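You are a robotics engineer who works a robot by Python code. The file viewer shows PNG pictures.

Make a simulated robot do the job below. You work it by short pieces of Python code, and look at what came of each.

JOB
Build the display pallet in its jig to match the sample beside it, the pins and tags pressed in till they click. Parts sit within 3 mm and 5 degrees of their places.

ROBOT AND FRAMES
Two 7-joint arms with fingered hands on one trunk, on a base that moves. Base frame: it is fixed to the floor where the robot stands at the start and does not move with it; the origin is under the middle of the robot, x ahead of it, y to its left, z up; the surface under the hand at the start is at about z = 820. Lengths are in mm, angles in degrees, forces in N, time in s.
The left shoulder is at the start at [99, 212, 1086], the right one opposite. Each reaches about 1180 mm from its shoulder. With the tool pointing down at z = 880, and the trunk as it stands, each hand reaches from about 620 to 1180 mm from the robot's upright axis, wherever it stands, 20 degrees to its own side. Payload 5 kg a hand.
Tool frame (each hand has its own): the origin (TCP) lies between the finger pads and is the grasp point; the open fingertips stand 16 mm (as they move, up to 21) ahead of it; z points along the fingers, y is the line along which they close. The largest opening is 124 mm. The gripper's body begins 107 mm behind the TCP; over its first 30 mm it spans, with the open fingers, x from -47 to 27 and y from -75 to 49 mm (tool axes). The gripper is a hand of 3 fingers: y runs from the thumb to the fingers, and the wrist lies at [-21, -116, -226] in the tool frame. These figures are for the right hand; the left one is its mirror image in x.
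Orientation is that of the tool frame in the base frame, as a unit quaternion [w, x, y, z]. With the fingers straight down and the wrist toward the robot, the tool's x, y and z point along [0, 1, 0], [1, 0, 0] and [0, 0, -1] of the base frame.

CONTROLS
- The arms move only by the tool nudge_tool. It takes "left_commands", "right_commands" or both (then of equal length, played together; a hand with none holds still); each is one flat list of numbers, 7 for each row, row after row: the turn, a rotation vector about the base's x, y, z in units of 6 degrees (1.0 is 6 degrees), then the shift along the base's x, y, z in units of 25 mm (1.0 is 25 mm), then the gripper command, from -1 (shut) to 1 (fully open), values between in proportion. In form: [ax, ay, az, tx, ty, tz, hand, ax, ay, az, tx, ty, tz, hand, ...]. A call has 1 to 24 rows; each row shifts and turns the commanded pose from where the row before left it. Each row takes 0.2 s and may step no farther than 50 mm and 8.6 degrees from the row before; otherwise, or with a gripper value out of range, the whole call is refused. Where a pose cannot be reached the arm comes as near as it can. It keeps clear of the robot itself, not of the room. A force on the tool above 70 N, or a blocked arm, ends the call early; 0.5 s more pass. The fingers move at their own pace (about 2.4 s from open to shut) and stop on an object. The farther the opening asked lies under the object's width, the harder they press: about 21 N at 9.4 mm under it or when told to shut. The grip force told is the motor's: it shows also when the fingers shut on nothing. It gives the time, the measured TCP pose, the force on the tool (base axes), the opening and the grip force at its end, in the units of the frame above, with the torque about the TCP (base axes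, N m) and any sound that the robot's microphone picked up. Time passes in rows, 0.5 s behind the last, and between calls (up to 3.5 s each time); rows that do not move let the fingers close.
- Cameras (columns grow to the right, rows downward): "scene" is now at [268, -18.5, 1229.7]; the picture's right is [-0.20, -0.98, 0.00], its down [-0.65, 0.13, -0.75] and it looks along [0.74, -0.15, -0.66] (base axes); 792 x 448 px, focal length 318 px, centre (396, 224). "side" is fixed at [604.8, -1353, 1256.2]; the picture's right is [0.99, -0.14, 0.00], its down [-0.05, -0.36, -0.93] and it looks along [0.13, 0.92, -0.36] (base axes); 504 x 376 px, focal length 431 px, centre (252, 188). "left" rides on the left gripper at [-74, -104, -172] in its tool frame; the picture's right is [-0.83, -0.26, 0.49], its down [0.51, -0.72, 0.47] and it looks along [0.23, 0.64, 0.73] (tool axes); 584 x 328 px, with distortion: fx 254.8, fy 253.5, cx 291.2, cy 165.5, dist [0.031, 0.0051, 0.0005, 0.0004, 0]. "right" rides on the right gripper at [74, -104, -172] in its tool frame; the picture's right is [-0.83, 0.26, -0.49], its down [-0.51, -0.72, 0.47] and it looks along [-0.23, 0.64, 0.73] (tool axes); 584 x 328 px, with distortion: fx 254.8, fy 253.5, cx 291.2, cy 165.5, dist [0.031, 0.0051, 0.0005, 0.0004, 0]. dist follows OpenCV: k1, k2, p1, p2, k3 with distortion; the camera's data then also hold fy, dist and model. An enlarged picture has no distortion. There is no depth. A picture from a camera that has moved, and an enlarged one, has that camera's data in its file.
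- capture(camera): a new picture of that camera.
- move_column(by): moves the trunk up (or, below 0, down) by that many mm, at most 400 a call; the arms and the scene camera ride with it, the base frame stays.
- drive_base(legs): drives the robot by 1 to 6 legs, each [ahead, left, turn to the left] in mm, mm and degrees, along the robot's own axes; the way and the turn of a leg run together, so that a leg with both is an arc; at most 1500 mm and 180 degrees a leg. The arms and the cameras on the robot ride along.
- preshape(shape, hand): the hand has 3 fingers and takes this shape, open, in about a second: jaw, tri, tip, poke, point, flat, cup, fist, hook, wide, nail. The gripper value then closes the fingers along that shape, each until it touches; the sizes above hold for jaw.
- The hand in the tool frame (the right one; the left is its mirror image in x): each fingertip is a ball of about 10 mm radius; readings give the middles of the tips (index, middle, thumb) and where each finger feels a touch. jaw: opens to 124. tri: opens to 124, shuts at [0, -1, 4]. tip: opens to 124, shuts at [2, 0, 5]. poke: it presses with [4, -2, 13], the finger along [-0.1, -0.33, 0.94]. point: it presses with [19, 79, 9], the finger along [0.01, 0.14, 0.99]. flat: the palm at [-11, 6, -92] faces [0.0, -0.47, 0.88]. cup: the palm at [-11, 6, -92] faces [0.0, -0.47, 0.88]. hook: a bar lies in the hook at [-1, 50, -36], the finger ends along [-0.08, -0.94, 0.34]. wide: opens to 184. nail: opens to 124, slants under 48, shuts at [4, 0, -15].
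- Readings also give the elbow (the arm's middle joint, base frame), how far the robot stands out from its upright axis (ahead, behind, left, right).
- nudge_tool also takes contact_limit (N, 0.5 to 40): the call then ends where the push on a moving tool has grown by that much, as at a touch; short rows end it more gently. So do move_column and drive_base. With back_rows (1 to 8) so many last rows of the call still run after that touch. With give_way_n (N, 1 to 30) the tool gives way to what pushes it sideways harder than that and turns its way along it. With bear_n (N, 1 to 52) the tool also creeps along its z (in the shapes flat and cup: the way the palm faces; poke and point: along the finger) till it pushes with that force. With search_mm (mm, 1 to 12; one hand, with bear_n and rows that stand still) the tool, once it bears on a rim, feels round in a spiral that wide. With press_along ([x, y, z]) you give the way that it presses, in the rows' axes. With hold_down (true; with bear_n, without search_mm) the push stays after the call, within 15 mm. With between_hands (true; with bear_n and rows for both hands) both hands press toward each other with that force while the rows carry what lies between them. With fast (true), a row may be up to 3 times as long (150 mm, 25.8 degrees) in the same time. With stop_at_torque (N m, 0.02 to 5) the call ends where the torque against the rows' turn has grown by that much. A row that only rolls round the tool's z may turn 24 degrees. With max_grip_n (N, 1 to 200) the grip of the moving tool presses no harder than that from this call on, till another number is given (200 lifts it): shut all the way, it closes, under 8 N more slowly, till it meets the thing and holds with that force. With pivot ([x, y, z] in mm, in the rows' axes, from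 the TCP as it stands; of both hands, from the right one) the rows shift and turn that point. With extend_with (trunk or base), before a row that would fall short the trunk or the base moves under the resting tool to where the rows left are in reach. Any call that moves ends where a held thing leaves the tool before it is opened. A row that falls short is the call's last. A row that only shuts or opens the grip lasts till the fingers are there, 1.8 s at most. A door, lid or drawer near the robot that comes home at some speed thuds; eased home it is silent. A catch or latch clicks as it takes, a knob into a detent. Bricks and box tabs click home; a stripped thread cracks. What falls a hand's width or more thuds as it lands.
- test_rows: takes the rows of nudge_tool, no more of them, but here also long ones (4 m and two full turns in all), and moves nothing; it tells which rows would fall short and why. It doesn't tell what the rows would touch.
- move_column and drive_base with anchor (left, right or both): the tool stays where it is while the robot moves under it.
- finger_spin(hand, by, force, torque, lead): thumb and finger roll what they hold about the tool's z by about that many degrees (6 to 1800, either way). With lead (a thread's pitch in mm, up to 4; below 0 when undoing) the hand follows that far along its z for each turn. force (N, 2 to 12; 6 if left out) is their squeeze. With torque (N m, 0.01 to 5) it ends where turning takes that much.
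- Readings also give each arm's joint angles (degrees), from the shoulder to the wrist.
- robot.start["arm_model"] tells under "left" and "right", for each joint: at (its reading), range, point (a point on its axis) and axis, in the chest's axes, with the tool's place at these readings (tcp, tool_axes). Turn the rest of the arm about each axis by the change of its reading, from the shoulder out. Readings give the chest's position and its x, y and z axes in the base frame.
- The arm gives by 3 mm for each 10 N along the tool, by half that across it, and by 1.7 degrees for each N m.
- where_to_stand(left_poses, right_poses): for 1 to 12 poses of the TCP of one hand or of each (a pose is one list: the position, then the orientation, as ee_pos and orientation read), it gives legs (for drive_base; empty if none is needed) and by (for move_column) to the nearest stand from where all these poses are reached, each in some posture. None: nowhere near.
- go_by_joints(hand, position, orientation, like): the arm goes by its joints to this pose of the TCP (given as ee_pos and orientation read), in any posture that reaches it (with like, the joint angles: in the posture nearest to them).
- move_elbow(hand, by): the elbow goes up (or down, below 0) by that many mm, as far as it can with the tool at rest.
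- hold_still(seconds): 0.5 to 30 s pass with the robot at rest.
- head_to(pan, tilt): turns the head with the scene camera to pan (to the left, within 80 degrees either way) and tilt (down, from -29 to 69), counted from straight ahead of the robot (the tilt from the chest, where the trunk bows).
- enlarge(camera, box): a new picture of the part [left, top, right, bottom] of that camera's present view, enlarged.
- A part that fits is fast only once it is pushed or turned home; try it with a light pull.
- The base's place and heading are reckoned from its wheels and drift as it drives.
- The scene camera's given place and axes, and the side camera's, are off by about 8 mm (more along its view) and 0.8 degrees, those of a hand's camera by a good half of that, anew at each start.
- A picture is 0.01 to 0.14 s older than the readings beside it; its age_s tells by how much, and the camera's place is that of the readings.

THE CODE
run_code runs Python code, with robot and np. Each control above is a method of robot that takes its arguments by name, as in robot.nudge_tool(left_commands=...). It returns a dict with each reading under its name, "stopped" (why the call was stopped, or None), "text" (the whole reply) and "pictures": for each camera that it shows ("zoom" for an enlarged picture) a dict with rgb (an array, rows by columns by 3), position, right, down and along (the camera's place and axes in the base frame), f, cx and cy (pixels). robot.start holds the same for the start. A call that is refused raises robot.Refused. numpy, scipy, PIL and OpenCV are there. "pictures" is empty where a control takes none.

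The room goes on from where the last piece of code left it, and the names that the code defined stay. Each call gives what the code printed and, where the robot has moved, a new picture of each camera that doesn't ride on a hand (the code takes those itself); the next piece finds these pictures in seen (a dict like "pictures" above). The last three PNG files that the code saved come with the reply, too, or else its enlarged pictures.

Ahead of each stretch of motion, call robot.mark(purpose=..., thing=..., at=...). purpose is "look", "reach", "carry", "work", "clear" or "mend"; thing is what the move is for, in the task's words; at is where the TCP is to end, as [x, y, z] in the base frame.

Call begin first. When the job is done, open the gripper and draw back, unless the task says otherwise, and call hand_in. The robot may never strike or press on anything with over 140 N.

Request:
begin()

```text
The code runs in /workdir/runs/start0.
time: 0.0
left_ee_pos: [731.3, 62.1, 1071.7]
left_orientation: [0.0, 0.707, 0.707, 0.0]
left_wrist_force: [0.4, -0.4, 0.3]
left_torque: [0.01, 0.02, 0.04]
left_gripper_width: 123.7
left_gripper_force: 0.1
left_shape: jaw
left_fingertips: [[-9.0, 71.4, 4.5], [15.2, 71.5, 4.9], [-0.4, -70.9, 2.0]]
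left_joint angles: [114.1, 28.6, -46.8, 112.5, 53.2, -115.2, 58.8]
left_elbow: [529.3, 418.1, 1017.5]
right_ee_pos: [574.7, -539.0, 1080.3]
right_orientation: [0.0, 0.707, 0.707, 0.0]
right_wrist_force: [-0.8, -0.3, 0.1]
right_torque: [0.02, 0.0, 0.02]
right_gripper_width: 123.9
right_gripper_force: 0.0
right_shape: jaw
right_fingertips: [[9.2, 69.9, 4.1], [-16.1, 71.7, 4.9], [-0.2, -72.2, 1.3]]
right_joint angles: [27.4, 83.3, 44.0, 116.4, 84.9, -90.3, 21.6]
right_elbow: [121.1, -689.7, 1050.8]
trunk travel left (down, up): [-275.0, 288.0]
robot x, y, heading: [2.8, -0.7, 0.0]
stands out: [826.0, 297.0, 509.0, 769.0]
chest position: [82.8, -0.7, 1096.9]
chest axes: [[0.8074, 0.0, -0.59], [0.0, 1.0, 0.0], [0.59, 0.0, 0.8074]]
head pan, tilt: [-11.6, 41.3]
at 0 s; pictures: scene, side
```

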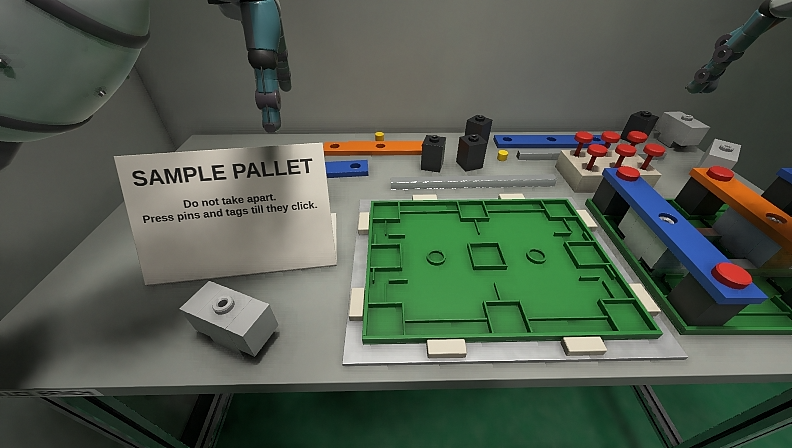

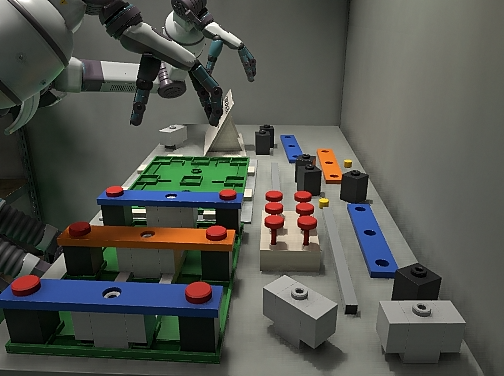

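```python
from PIL import Image
import json
print({k:(v if k not in('pictures','text') else '...') for k,v in robot.start.items()})
for c,p in robot.start['pictures'].items():
    print(c,{k:(v if k!='rgb' else v.shape) for k,v in p.items()})
def sv(p,name):
    Image.fromarray(np.asarray(p['rgb']).astype(np.uint8)).save(name)
def zoom(cam,box,name=None):
    r=robot.enlarge(camera=cam,box=box)
    p=r['pictures']['zoom']
    if name: sv(p,name)
    return p
z1=zoom('scene',[560,90,792,350],'a.png')
z2=zoom('side',[0,170,260,376],'b.png')
z3=zoom('side',[240,110,504,376],'c.png')
print(z1['rgb'].shape,{k:v for k,v in z1.items() if k!='rgb'})
```

```text
{'stopped': None, 'text': '...', 'time': 0.0, 'left_ee_pos': [731.3, 62.1, 1071.7], 'left_orientation': [0.0, 0.707, 0.707, 0.0], 'left_wrist_force': [0.4, -0.4, 0.3], 'left_torque': [0.01, 0.02, 0.04], 'left_gripper_width': 123.7, 'left_gripper_force': 0.1, 'left_shape': 'jaw', 'left_fingertips': [[-9.0, 71.4, 4.5], [15.2, 71.5, 4.9], [-0.4, -70.9, 2.0]], 'left_joint angles': [114.1, 28.6, -46.8, 112.5, 53.2, -115.2, 58.8], 'left_elbow': [529.3, 418.1, 1017.5], 'right_ee_pos': [574.7, -539.0, 1080.3], 'right_orientation': [0.0, 0.707, 0.707, 0.0], 'right_wrist_force': [-0.8, -0.3, 0.1], 'right_torque': [0.02, 0.0, 0.02], 'right_gripper_width': 123.9, 'right_gripper_force': 0.0, 'right_shape': 'jaw', 'right_fingertips': [[9.2, 69.9, 4.1], [-16.1, 71.7, 4.9], [-0.2, -72.2, 1.3]], 'right_joint angles': [27.4, 83.3, 44.0, 116.4, 84.9, -90.3, 21.6], 'right_elbow': [121.1, -689.7, 1050.8], 'trunk travel left (down, up)': [-275.0, 288.0], 'robot x, y, heading': [2.8, -0.7, 0.0], 'stands out': [826.0, 297.0, 509.0, 769.0], 'chest position': [82.8, -0.7, 1096.9], 'chest axes': [[0.8074, 0.0, -0.59], [0.0, 1.0, 0.0], [0.59, 0.0,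 0.8074]], 'head pan, tilt': [-11.6, 41.3], 'pictures': '...', 'arm_model': {'left': {'at': [114.12, 28.57, -46.76, 112.46, 53.23, -115.17, 58.78], 'range': [[-66.0, 170.0], [-23.0, 147.0], [-147.0, 147.0], [2.0, 144.0], [-164.0, 164.0], [-115.0, 115.0], [-172.0, 172.0]], 'point': [[20.0, 127.9, 0.0], [20.0, 211.7, 0.0], [135.0, 280.4, 51.5], [404.8, 417.5, 199.3], [393.6, 315.3, 302.6], [312.2, 82.9, 474.4], [364.9, 82.9, 458.5]], 'axis': [[0.0, -1.0, 0.0], [-0.4087, 0.0, 0.9127], [-0.8015, -0.4783, -0.3589], [0.5967, -0.6016, -0.531], [0.2711, 0.774, -0.5722], [-0.2478, -0.5184, -0.8185], [-0.9571, 0.0, 0.2897]], 'slides': [False, False, False, False, False, False, False], 'tcp': [538.8, 61.5, 360.7], 'tool_axes': [[0.0001, 1.0, 0.0], [0.8074, -0.0001, 0.59], [0.59, 0.0, -0.8074]]}, 'right': {'at': [27.36, 83.26, 44.03, 116.4, 84.9, -90.28, 21.61], 'range': [[-66.0, 170.0], [-23.0, 147.0], [-147.0, 147.0], [2.0, 144.0], [-164.0, 164.0], [-115.0, 115.0], [-172.0, 172.0]], 'point': [[20.0, -128.0, 0.0], [20.0, -211.7, 0.0], [27.7, -354.3, -15.0], [57.3, -689.8, -16.0], [101.5, -670.9, 121.7], [180.7, -560.3, 389.4], [233.4, -560.3, 373.5]], 'axis': [[0.0, -1.0, 0.0], [-0.8882, 0.0, -0.4596], [0.054, -0.9931, -0.1043], [-0.9454, -0.0844, 0.3147], [0.2638, 0.3684, 0.8914], [0.1065, -0.9297, 0.3527], [0.9573, 0.0, -0.2889]], 'slides': [False, False, False, False, False, False, False], 'tcp': [407.4, -539.0, 275.8], 'tool_axes': [[-0.0001, 1.0, -0.0001], [0.8069, 0.0001, 0.5907], [0.5907, -0.0001, -0.8069]]}}}
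scene {'position': array([ 268. ,  -18.5, 1229.7]), 'right': array([-0.2012, -0.9796,  0.    ]), 'down': array([-0.6464,  0.1327, -0.7513]), 'along': array([ 0.736 , -0.1511, -0.6599]), 'f': 317.5, 'cx': 396.0, 'cy': 224.0, 'age_s': 0.032, 'rgb': (448, 792, 3)}
right {'position': array([ 470.4, -465. , 1252.1]), 'right': array([ 0.2606, -0.8302,  0.4928]), 'down': array([-0.7221, -0.5064, -0.4712]), 'along': array([ 0.6408, -0.233 , -0.7315]), 'f': 254.8, 'cx': 291.2, 'cy': 165.5, 'fy': 253.5, 'dist': array([0.031 , 0.0051, 0.0005, 0.0004, 0.    ]), 'model': 'radial', 'age_s': 0.028, 'rgb': (328, 584, 3)}
left {'position': array([ 626.2,  -12.8, 1241.6]), 'right': array([-0.2609, -0.8302, -0.4926]), 'down': array([-0.7212,  0.5068, -0.4722]), 'along': array([ 0.6417,  0.2321, -0.731 ]), 'f': 254.8, 'cx': 291.2, 'cy': 165.5, 'fy': 253.5, 'dist': array([0.031 , 0.0051, 0.0005, 0.0004, 0.    ]), 'model': 'radial', 'age_s': 0.032, 'rgb': (328, 584, 3)}
side {'position': array([  604.8, -1353. ,  1256.2]), 'right': array([ 0.9905, -0.1377,  0.    ]), 'down': array([-0.0495, -0.3557, -0.9333]), 'along': array([ 0.1285,  0.9244, -0.3591]), 'f': 430.6, 'cx': 252.0, 'cy': 188.0, 'age_s': 0.127, 'rgb': (376, 504, 3)}
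(448, 792, 3) {'position': array([ 268. ,  -18.5, 1229.7]), 'right': array([-0.2012, -0.9796,  0.    ]), 'down': array([-0.6464,  0.1327, -0.7513]), 'along': array([ 0.736 , -0.1511, -0.6599]), 'f': 547.1, 'cx': 109.7, 'cy': 230.9, 'age_s': 0.032}
at 0 s; pictures: a.png, b.png, c.png
```

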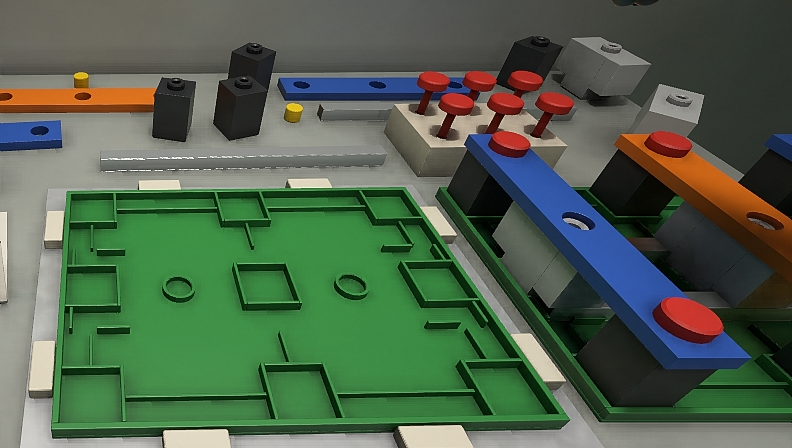

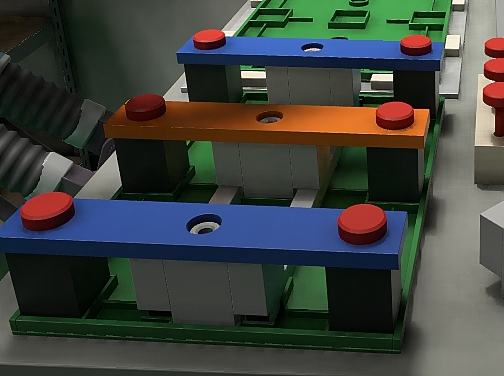

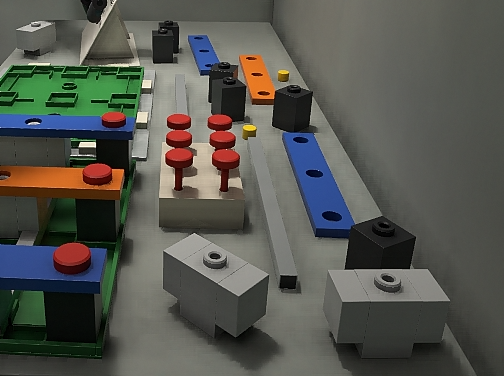

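```python
P0={c:p for c,p in robot.start['pictures'].items()}
def up(p,name,s=2):
    im=Image.fromarray(np.asarray(p['rgb']).astype(np.uint8)); im.resize((im.width*s,im.height*s),Image.LANCZOS).save(name)
up(P0['right'],'a.png');up(P0['left'],'b.png')
```

```text
at 0 s; pictures: a.png, b.png
```

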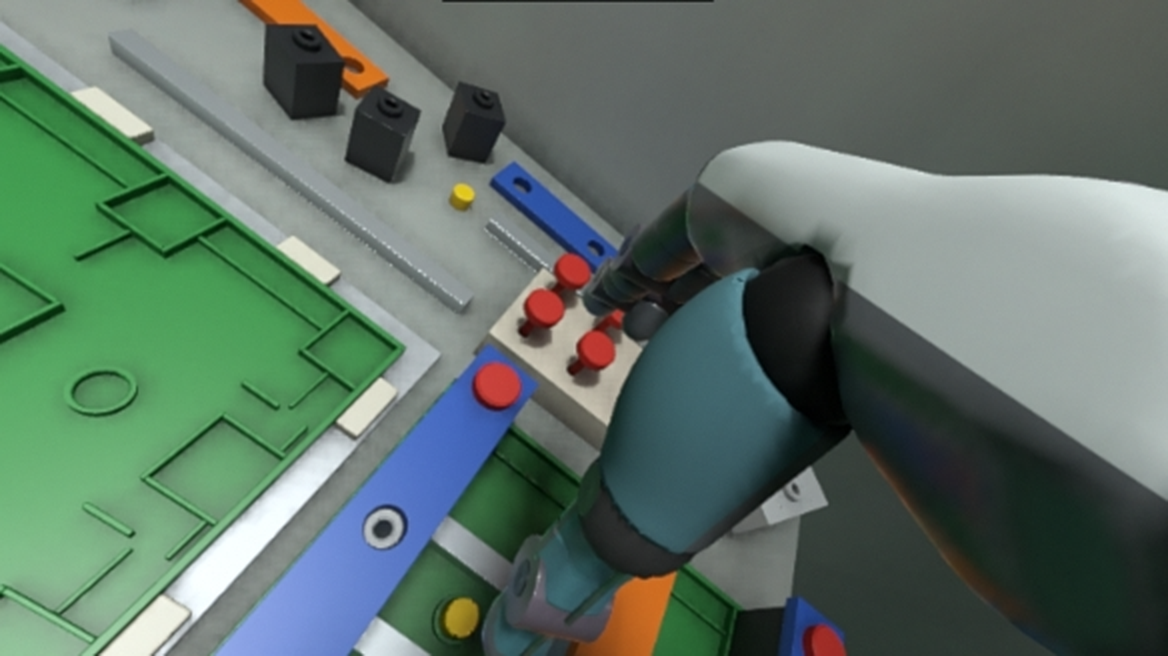

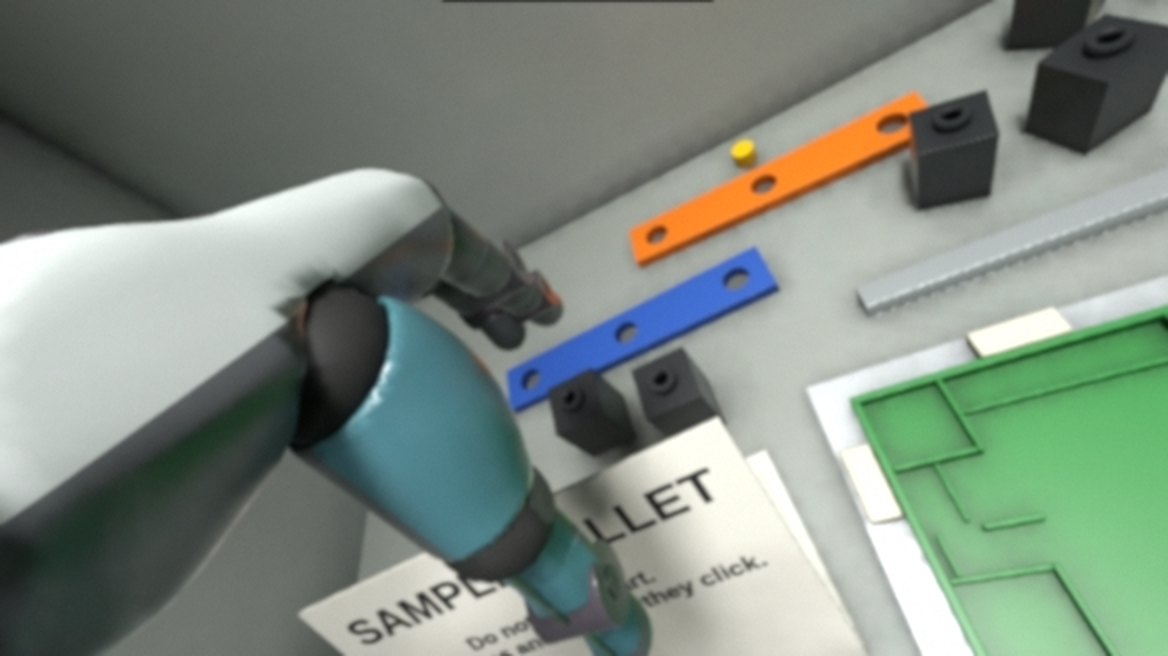

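```python
z1=zoom('scene',[340,180,700,380],'a.png')
z2=zoom('right',[100,160,400,328],'b.png')
z3=zoom('side',[100,140,270,230],'c.png')
```

```text
at 0 s; pictures: a.png, b.png, c.png
```

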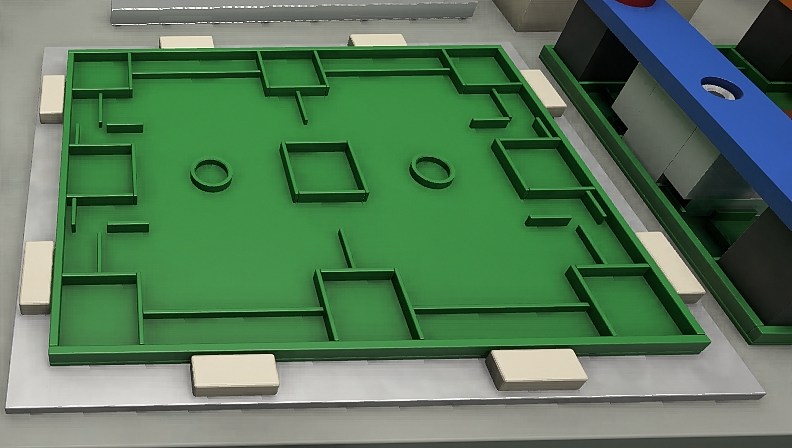

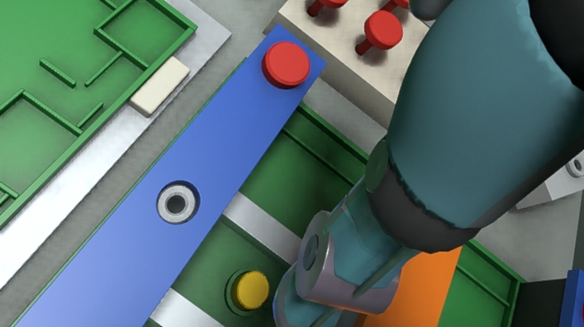

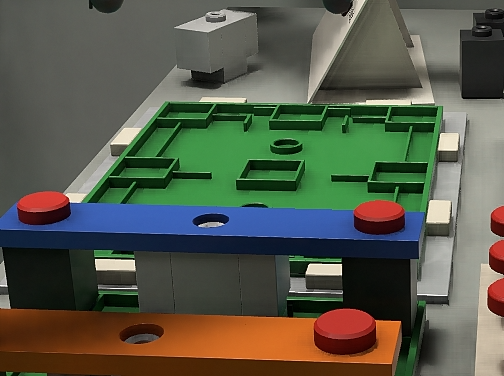

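```python
robot.mark(purpose="look",thing="sample pallet",at=[574.7,-539,1080.3])
r=robot.head_to(pan=-45,tilt=38)
print(r['text'])
S1=robot.capture(camera='scene')['pictures']['scene']
print({k:v for k,v in S1.items() if k!='rgb'})
```

```text
time: 1.4
left_ee_pos: [731.3, 62.1, 1071.7]
left_orientation: [0.0, 0.707, 0.707, 0.0]
left_wrist_force: [0.7, -0.7, -0.3]
left_torque: [0.01, 0.02, -0.02]
left_gripper_width: 123.7
left_gripper_force: 0.1
left_shape: jaw
left_fingertips: [[-9.0, 71.4, 4.5], [15.2, 71.5, 4.9], [-0.4, -70.9, 2.0]]
left_joint angles: [114.1, 28.6, -46.8, 112.5, 53.2, -115.2, 58.8]
left_elbow: [529.3, 418.1, 1017.5]
right_ee_pos: [574.7, -539.0, 1080.3]
right_orientation: [0.0, 0.707, 0.707, 0.0]
right_wrist_force: [-0.6, -0.2, -1.2]
right_torque: [0.01, 0.01, 0.07]
right_gripper_width: 123.8
right_gripper_force: 0.0
right_shape: jaw
right_fingertips: [[9.2, 69.9, 4.1], [-16.1, 71.7, 4.9], [-0.2, -72.2, 1.3]]
right_joint angles: [27.4, 83.3, 44.0, 116.4, 84.9, -90.3, 21.6]
right_elbow: [121.1, -689.7, 1050.8]
trunk travel left (down, up): [-275.0, 288.0]
robot x, y, heading: [2.8, -0.7, 0.0]
stands out: [826.0, 297.0, 509.0, 769.0]
chest position: [82.8, -0.7, 1096.9]
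chest axes: [[0.8074, 0.0, -0.59], [0.0, 1.0, 0.0], [0.59, 0.0, 0.8074]]
head pan, tilt: [-45.1, 38.1]
{'position': array([ 244.6,  -66.9, 1235. ]), 'right': array([-0.708 , -0.7062,  0.    ]), 'down': array([-0.4354,  0.4365, -0.7873]), 'along': array([ 0.556 , -0.5574, -0.6166]), 'f': 317.5, 'cx': 396.0, 'cy': 224.0, 'age_s': 0.018}
at 1 s; pictures: scene, side
```

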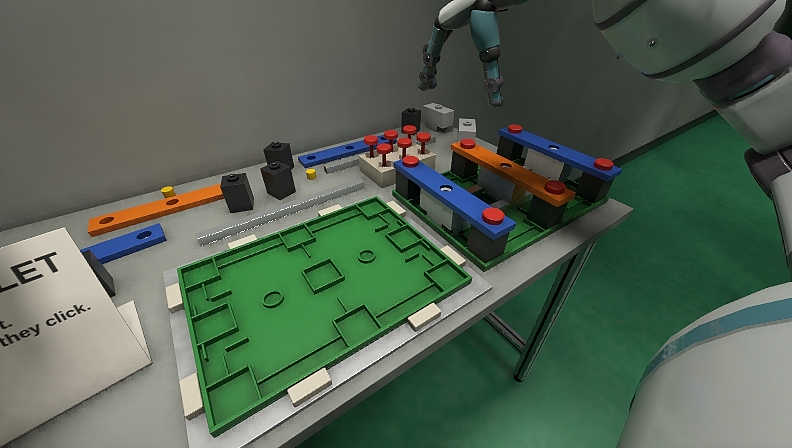

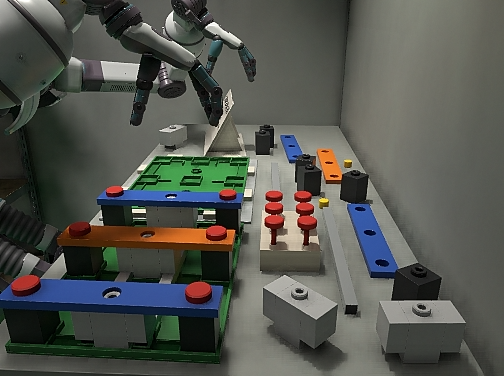

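```python
Zs1=zoom('scene',[380,110,640,280],'a.png')
Zs2=zoom('scene',[340,95,490,190],'b.png')
Zs3=zoom('side',[60,220,240,370],'c.png')
```

```text
at 1 s; pictures: a.png, b.png, c.png
```

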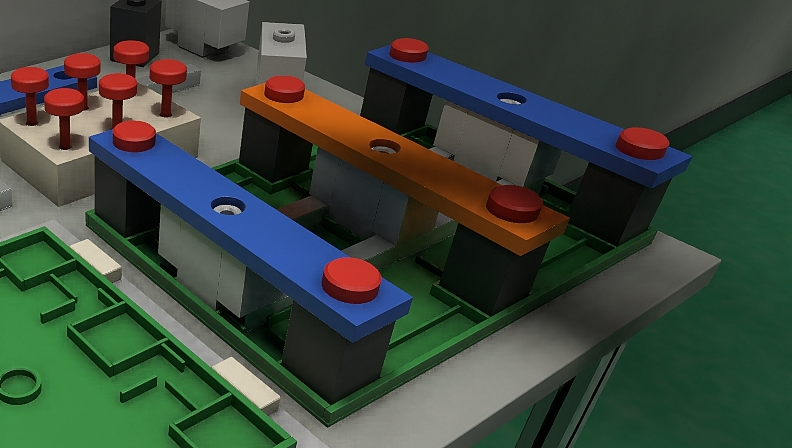

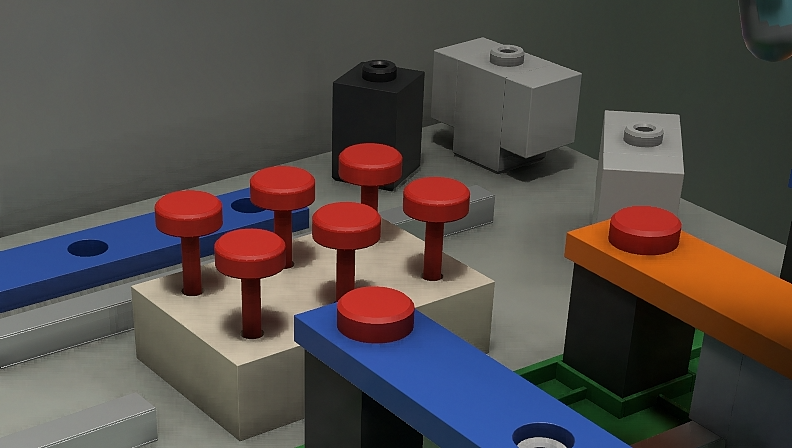

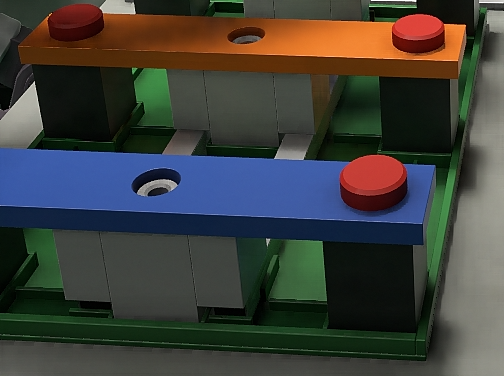

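```python
import time, cv2, pickle
from scipy.spatial.transform import Rotation as Rot
SZ={'scene':(792,448),'side':(504,376),'left':(584,328),'right':(584,328)}
def mosaic(cam,box=None,s=4):
    W,H=SZ[cam]
    if box is None: box=[0,0,W,H]
    tw,th=W/s,H/s
    nx=max(1,int(np.ceil((box[2]-box[0])/(tw*0.97)-0.04))); ny=max(1,int(np.ceil((box[3]-box[1])/(th*0.97)-0.04)))
    xs=np.linspace(box[0],box[2]-tw,nx) if nx>1 else [np.clip((box[0]+box[2]-tw)/2,0,W-tw)]
    ys=np.linspace(box[1],box[3]-th,ny) if ny>1 else [np.clip((box[1]+box[3]-th)/2,0,H-th)]
    tiles=[]
    for y in ys:
        for x in xs:
            tiles.append(zoom(cam,[float(x),float(y),float(x+tw),float(y+th)]))
    f=np.mean([t['f'] for t in tiles])
    x0=min(-t['cx']*f/t['f'] for t in tiles); x1=max((W-t['cx'])*f/t['f'] for t in tiles)
    y0=min(-t['cy']*f/t['f'] for t in tiles); y1=max((H-t['cy'])*f/t['f'] for t in tiles)
    x0=np.floor(x0);y0=np.floor(y0)
    OW,OH=int(np.ceil(x1-x0)),int(np.ceil(y1-y0))
    out=np.zeros((OH,OW,3),np.uint8)
    for t in tiles:
        k=f/t['f']
        M=np.array([[k,0,(0.5-t['cx'])*k-x0-0.5],[0,k,(0.5-t['cy'])*k-y0-0.5]])
        im=cv2.warpAffine(np.asarray(t['rgb']).astype(np.uint8),M,(OW,OH),flags=cv2.INTER_LINEAR,borderMode=cv2.BORDER_REPLICATE)
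        m=cv2.warpAffine(np.full((H,W),255,np.uint8),M,(OW,OH),flags=cv2.INTER_NEAREST)>0
        out[m]=im[m]
    t=tiles[0]
    return dict(rgb=out,f=f,cx=-x0,cy=-y0,position=t['position'],right=t['right'],down=t['down'],along=t['along'],cam=cam,tiles=[(t['f'],t['cx'],t['cy']) for t in tiles])
t0=time.time()
M={}
M['sc1']=mosaic('scene',[60,90,650,448],4)
print(time.time()-t0,M['sc1']['rgb'].shape,M['sc1']['tiles'][:5])
M['side0']=mosaic('side',[0,110,504,376],4)
M['r0']=mosaic('right',None,3)
M['l0']=mosaic('left',None,3)
print(time.time()-t0,M['r0']['tiles'])
sv(M['sc1'],'a.png');sv(M['r0'],'b.png');sv(M['side0'],'c.png')
```

```text
15.479349136352539 (1432, 2360, 3) [(1270.0, 1344.0, 536.0), (1270.0, 821.2, 536.0), (1270.0, 298.8, 536.0), (1270.0, -224.0, 536.0), (1270.0, 1344.0, 208.0)]
49.72054743766785 [(762.9, 851.1, 489.6), (771.4, 482.7, 496.0), (770.8, 96.9, 495.6), (762.9, -270.4, 489.1), (764.6, 854.2, 277.1), (761.8, 480.7, 277.0), (761.8, 98.8, 277.0), (765.1, -274.2, 277.1), (765.1, 854.5, 59.3), (762.9, 480.9, 59.0), (762.3, 98.7, 59.0), (766.3, -275.0, 59.1), (762.9, 850.9, -152.8), (770.3, 482.5, -159.4), (769.6, 97.2, -159.0), (763.5, -270.8, -152.7)]
at 1 s; pictures: b.png
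```

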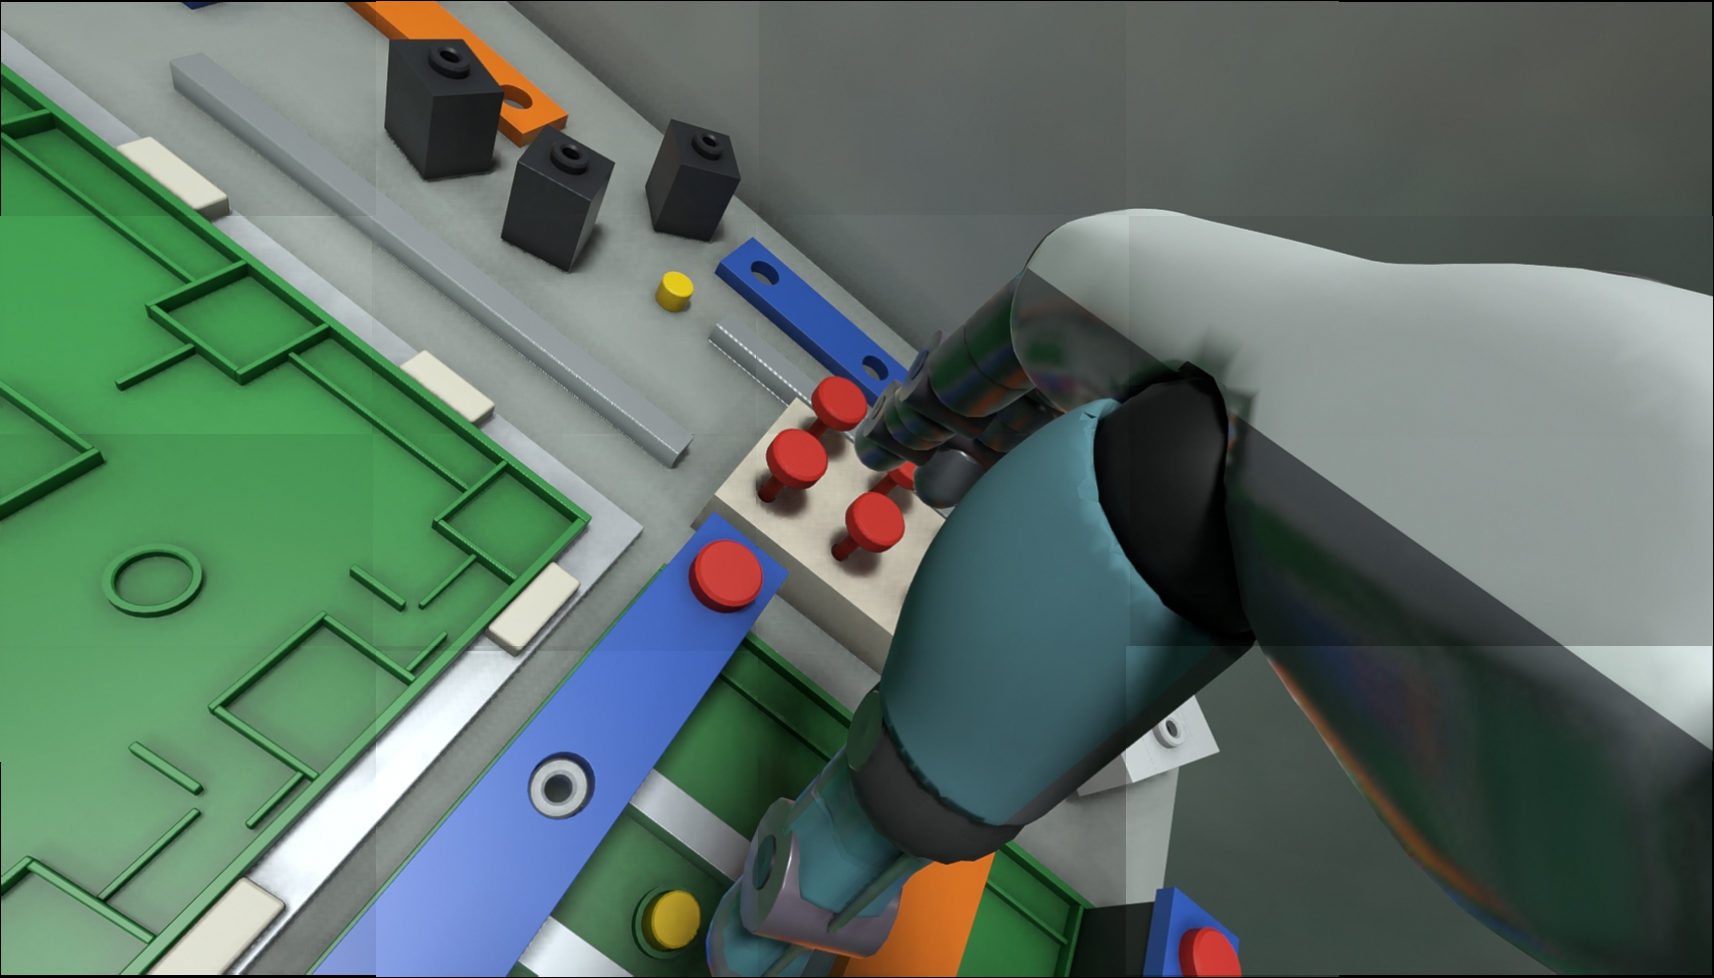

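```python
def camR(p): 
    R=np.array([p['right'],p['down'],p['along']],float)
    U,_,Vt=np.linalg.svd(R); return U@Vt
def proj(p,X):
    X=np.asarray(X,float); c=(X-p['position'])@camR(p).T
    x=c[...,0]/c[...,2]; y=c[...,1]/c[...,2]
    if 'dist' in p:
        k1,k2,p1,p2,k3=p['dist']; r2=x*x+y*y; d=1+k1*r2+k2*r2*r2
        x,y=x*d+2*p1*x*y+p2*(r2+2*x*x), y*d+p1*(r2+2*y*y)+2*p2*x*y
    return np.stack([p['cx']+p['f']*x,p['cy']+p.get('fy',p['f'])*y],-1)
def ray(p,uv):
    d=np.array([(uv[0]-p['cx'])/p['f'],(uv[1]-p['cy'])/p.get('fy',p['f']),1.0])
    if 'dist' in p:
        d[:2]=cv2.undistortPoints(d[:2].reshape(1,1,2),np.eye(3),np.array(p['dist'])).ravel()
    d=camR(p).T@d; return d/np.linalg.norm(d)
def bp(p,uv,z):
    d=ray(p,uv); return p['position']+d*(z-p['position'][2])/d[2]
def tri(obs):
    A=np.zeros((3,3));b=np.zeros(3)
    for p,uv in obs:
        d=ray(p,uv);Q=np.eye(3)-np.outer(d,d);A+=Q;b+=Q@p['position']
    X=np.linalg.solve(A,b)
    return X,[float(np.linalg.norm(np.cross(X-p['position'],ray(p,uv)))) for p,uv in obs]
def ortho(p,xr,yr,z,s=2,grid=50,gamma=1.0):
    # picture: up = +x, left = +y
    H=int((xr[1]-xr[0])*s);W=int((yr[1]-yr[0])*s)
    X=xr[1]-(np.arange(H)+.5)/s;Y=yr[1]-(np.arange(W)+.5)/s
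    G=np.stack([X[:,None]+0*Y[None],0*X[:,None]+Y[None],np.full((H,W),float(z))],-1)
    uv=(proj(p,G)-0.5).astype(np.float32)
    behind=((G-p['position'])@p['along'])<=0
    im=cv2.remap(np.asarray(p['rgb']).astype(np.uint8),uv[...,0],uv[...,1],cv2.INTER_LINEAR)
    im[behind]=0
    if gamma!=1: im=(255*(im/255.)**gamma).astype(np.uint8)
    if grid:
        im=im.copy(); ov=im.copy()
        for x in np.arange(np.ceil(xr[0]/grid)*grid,xr[1],grid):
            v=int((xr[1]-x)*s);cv2.line(ov,(0,v),(W,v),(255,255,255),1)
        for y in np.arange(np.ceil(yr[0]/grid)*grid,yr[1],grid):
            u=int((yr[1]-y)*s);cv2.line(ov,(u,0),(u,H),(255,255,255),1)
        im=cv2.addWeighted(im,0.7,ov,0.3,0)
        for x in np.arange(np.ceil(xr[0]/grid)*grid,xr[1],grid):
            v=int((xr[1]-x)*s);cv2.putText(im,'%d'%x,(0,v-2),0,0.4,(255,255,0),1)
        for y in np.arange(np.ceil(yr[0]/grid)*grid,yr[1],grid):
            u=int((yr[1]-y)*s);cv2.putText(im,'%d'%y,(u+2,12),0,0.4,(255,255,0),1)
    return im
def wr(im,name): Image.fromarray(im).save(name)
def crop(p,box,s=1,gamma=1.0,step=50):
    im=np.asarray(p['rgb'])[box[1]:box[3],box[0]:box[2]].astype(np.uint8)
    im=cv2.resize(im,None,fx=s,fy=s,interpolation=cv2.INTER_CUBIC if s>1 else cv2.INTER_AREA)
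    if gamma!=1: im=(255*(im/255.)**gamma).astype(np.uint8)
    if step:
        for u in range(int(np.ceil(box[0]/step)*step),box[2],step):
            x=int((u-box[0])*s);cv2.line(im,(x,0),(x,8),(255,255,0),1);cv2.putText(im,str(u),(x+2,18),0,0.35,(255,255,0),1)
        for v in range(int(np.ceil(box[1]/step)*step),box[3],step):
            y=int((v-box[1])*s);cv2.line(im,(0,y),(8,y),(255,255,0),1);cv2.putText(im,str(v),(10,y+4),0,0.35,(255,255,0),1)
    return im
wr(ortho(M['sc1'],[420,1020],[-850,250],820,1.4),'a.png')
wr(ortho(M['r0'],[420,1020],[-850,250],820,1.4),'b.png')
wr(ortho(M['l0'],[420,1020],[-650,450],820,1.4),'c.png')
```

```text
at 1 s; pictures: a.png, b.png, c.png
```

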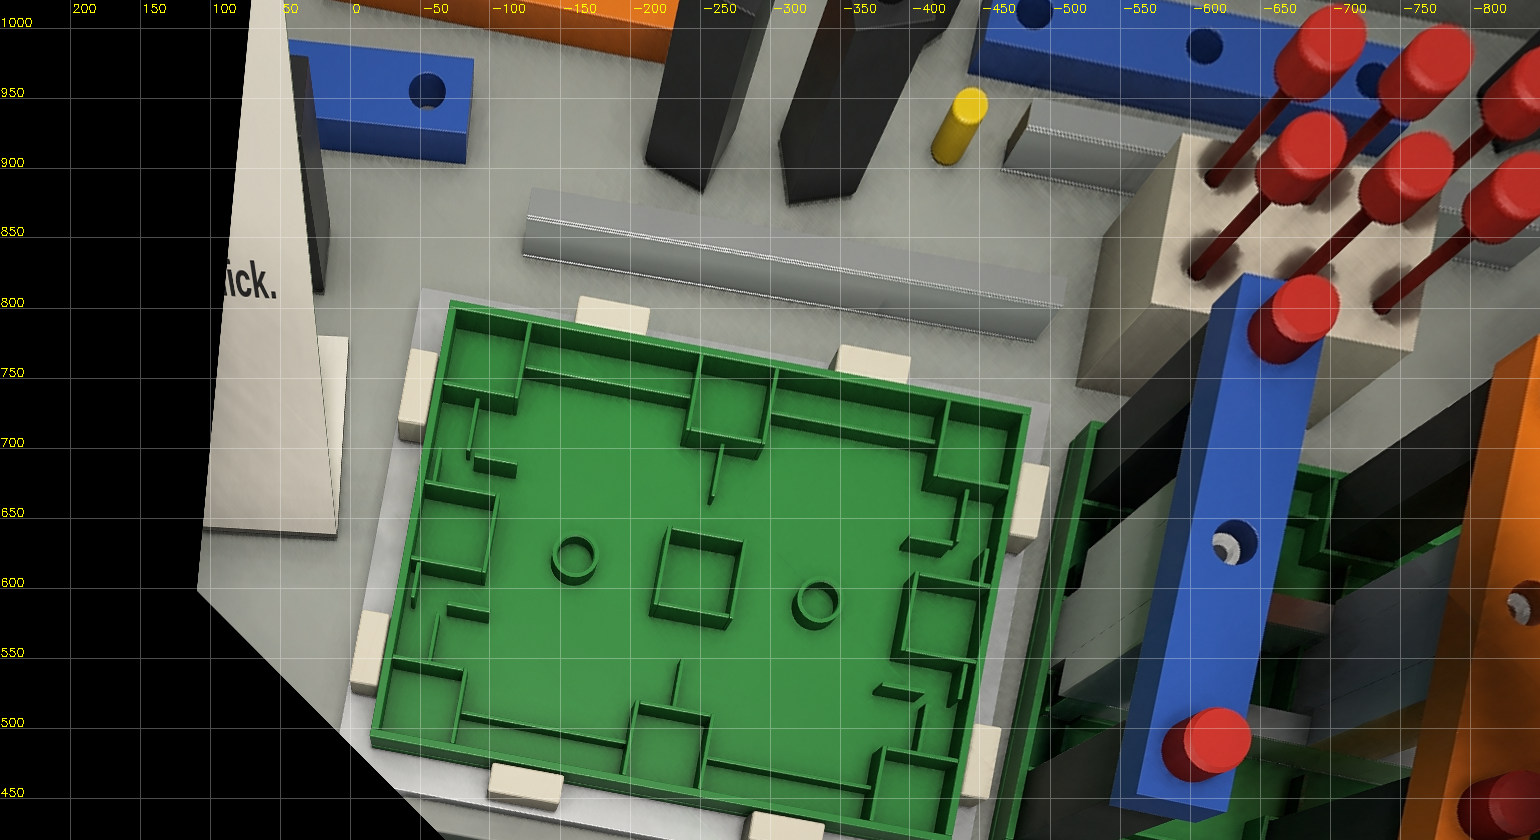

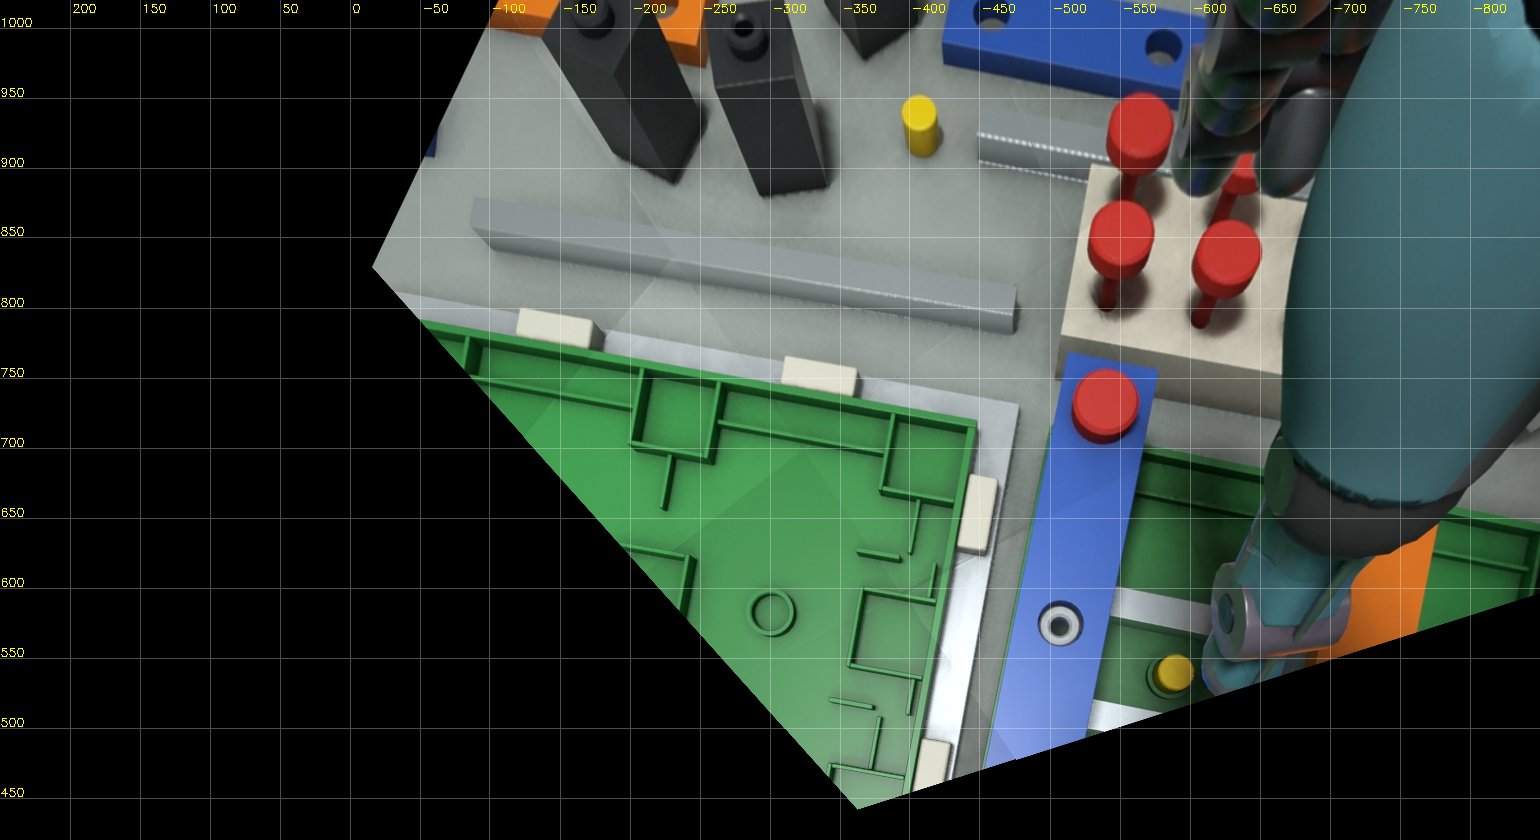

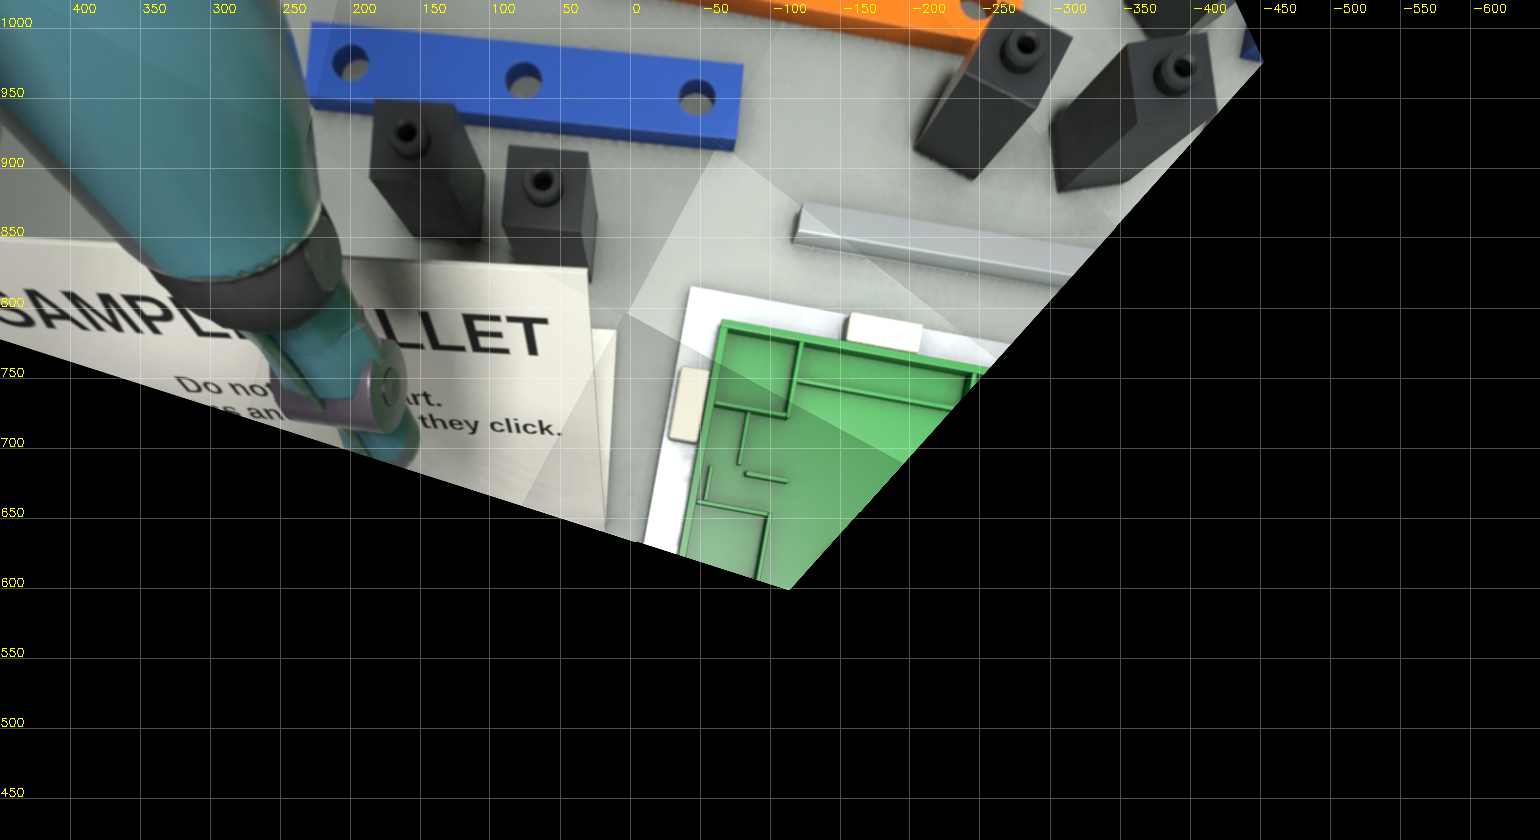

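```python
wr(crop(M['sc1'],[380,380,1780,1432],1,0.8,100),'a.png')
wr(crop(M['sc1'],[0,0,1500,700],1,0.7,100),'b.png')
print(M['side0']['rgb'].shape)
wr(crop(M['side0'],[500,0,2000,1064],1,0.7,100),'c.png')
```

```text
(1066, 2018, 3)
at 1 s; pictures: a.png, b.png, c.png
```

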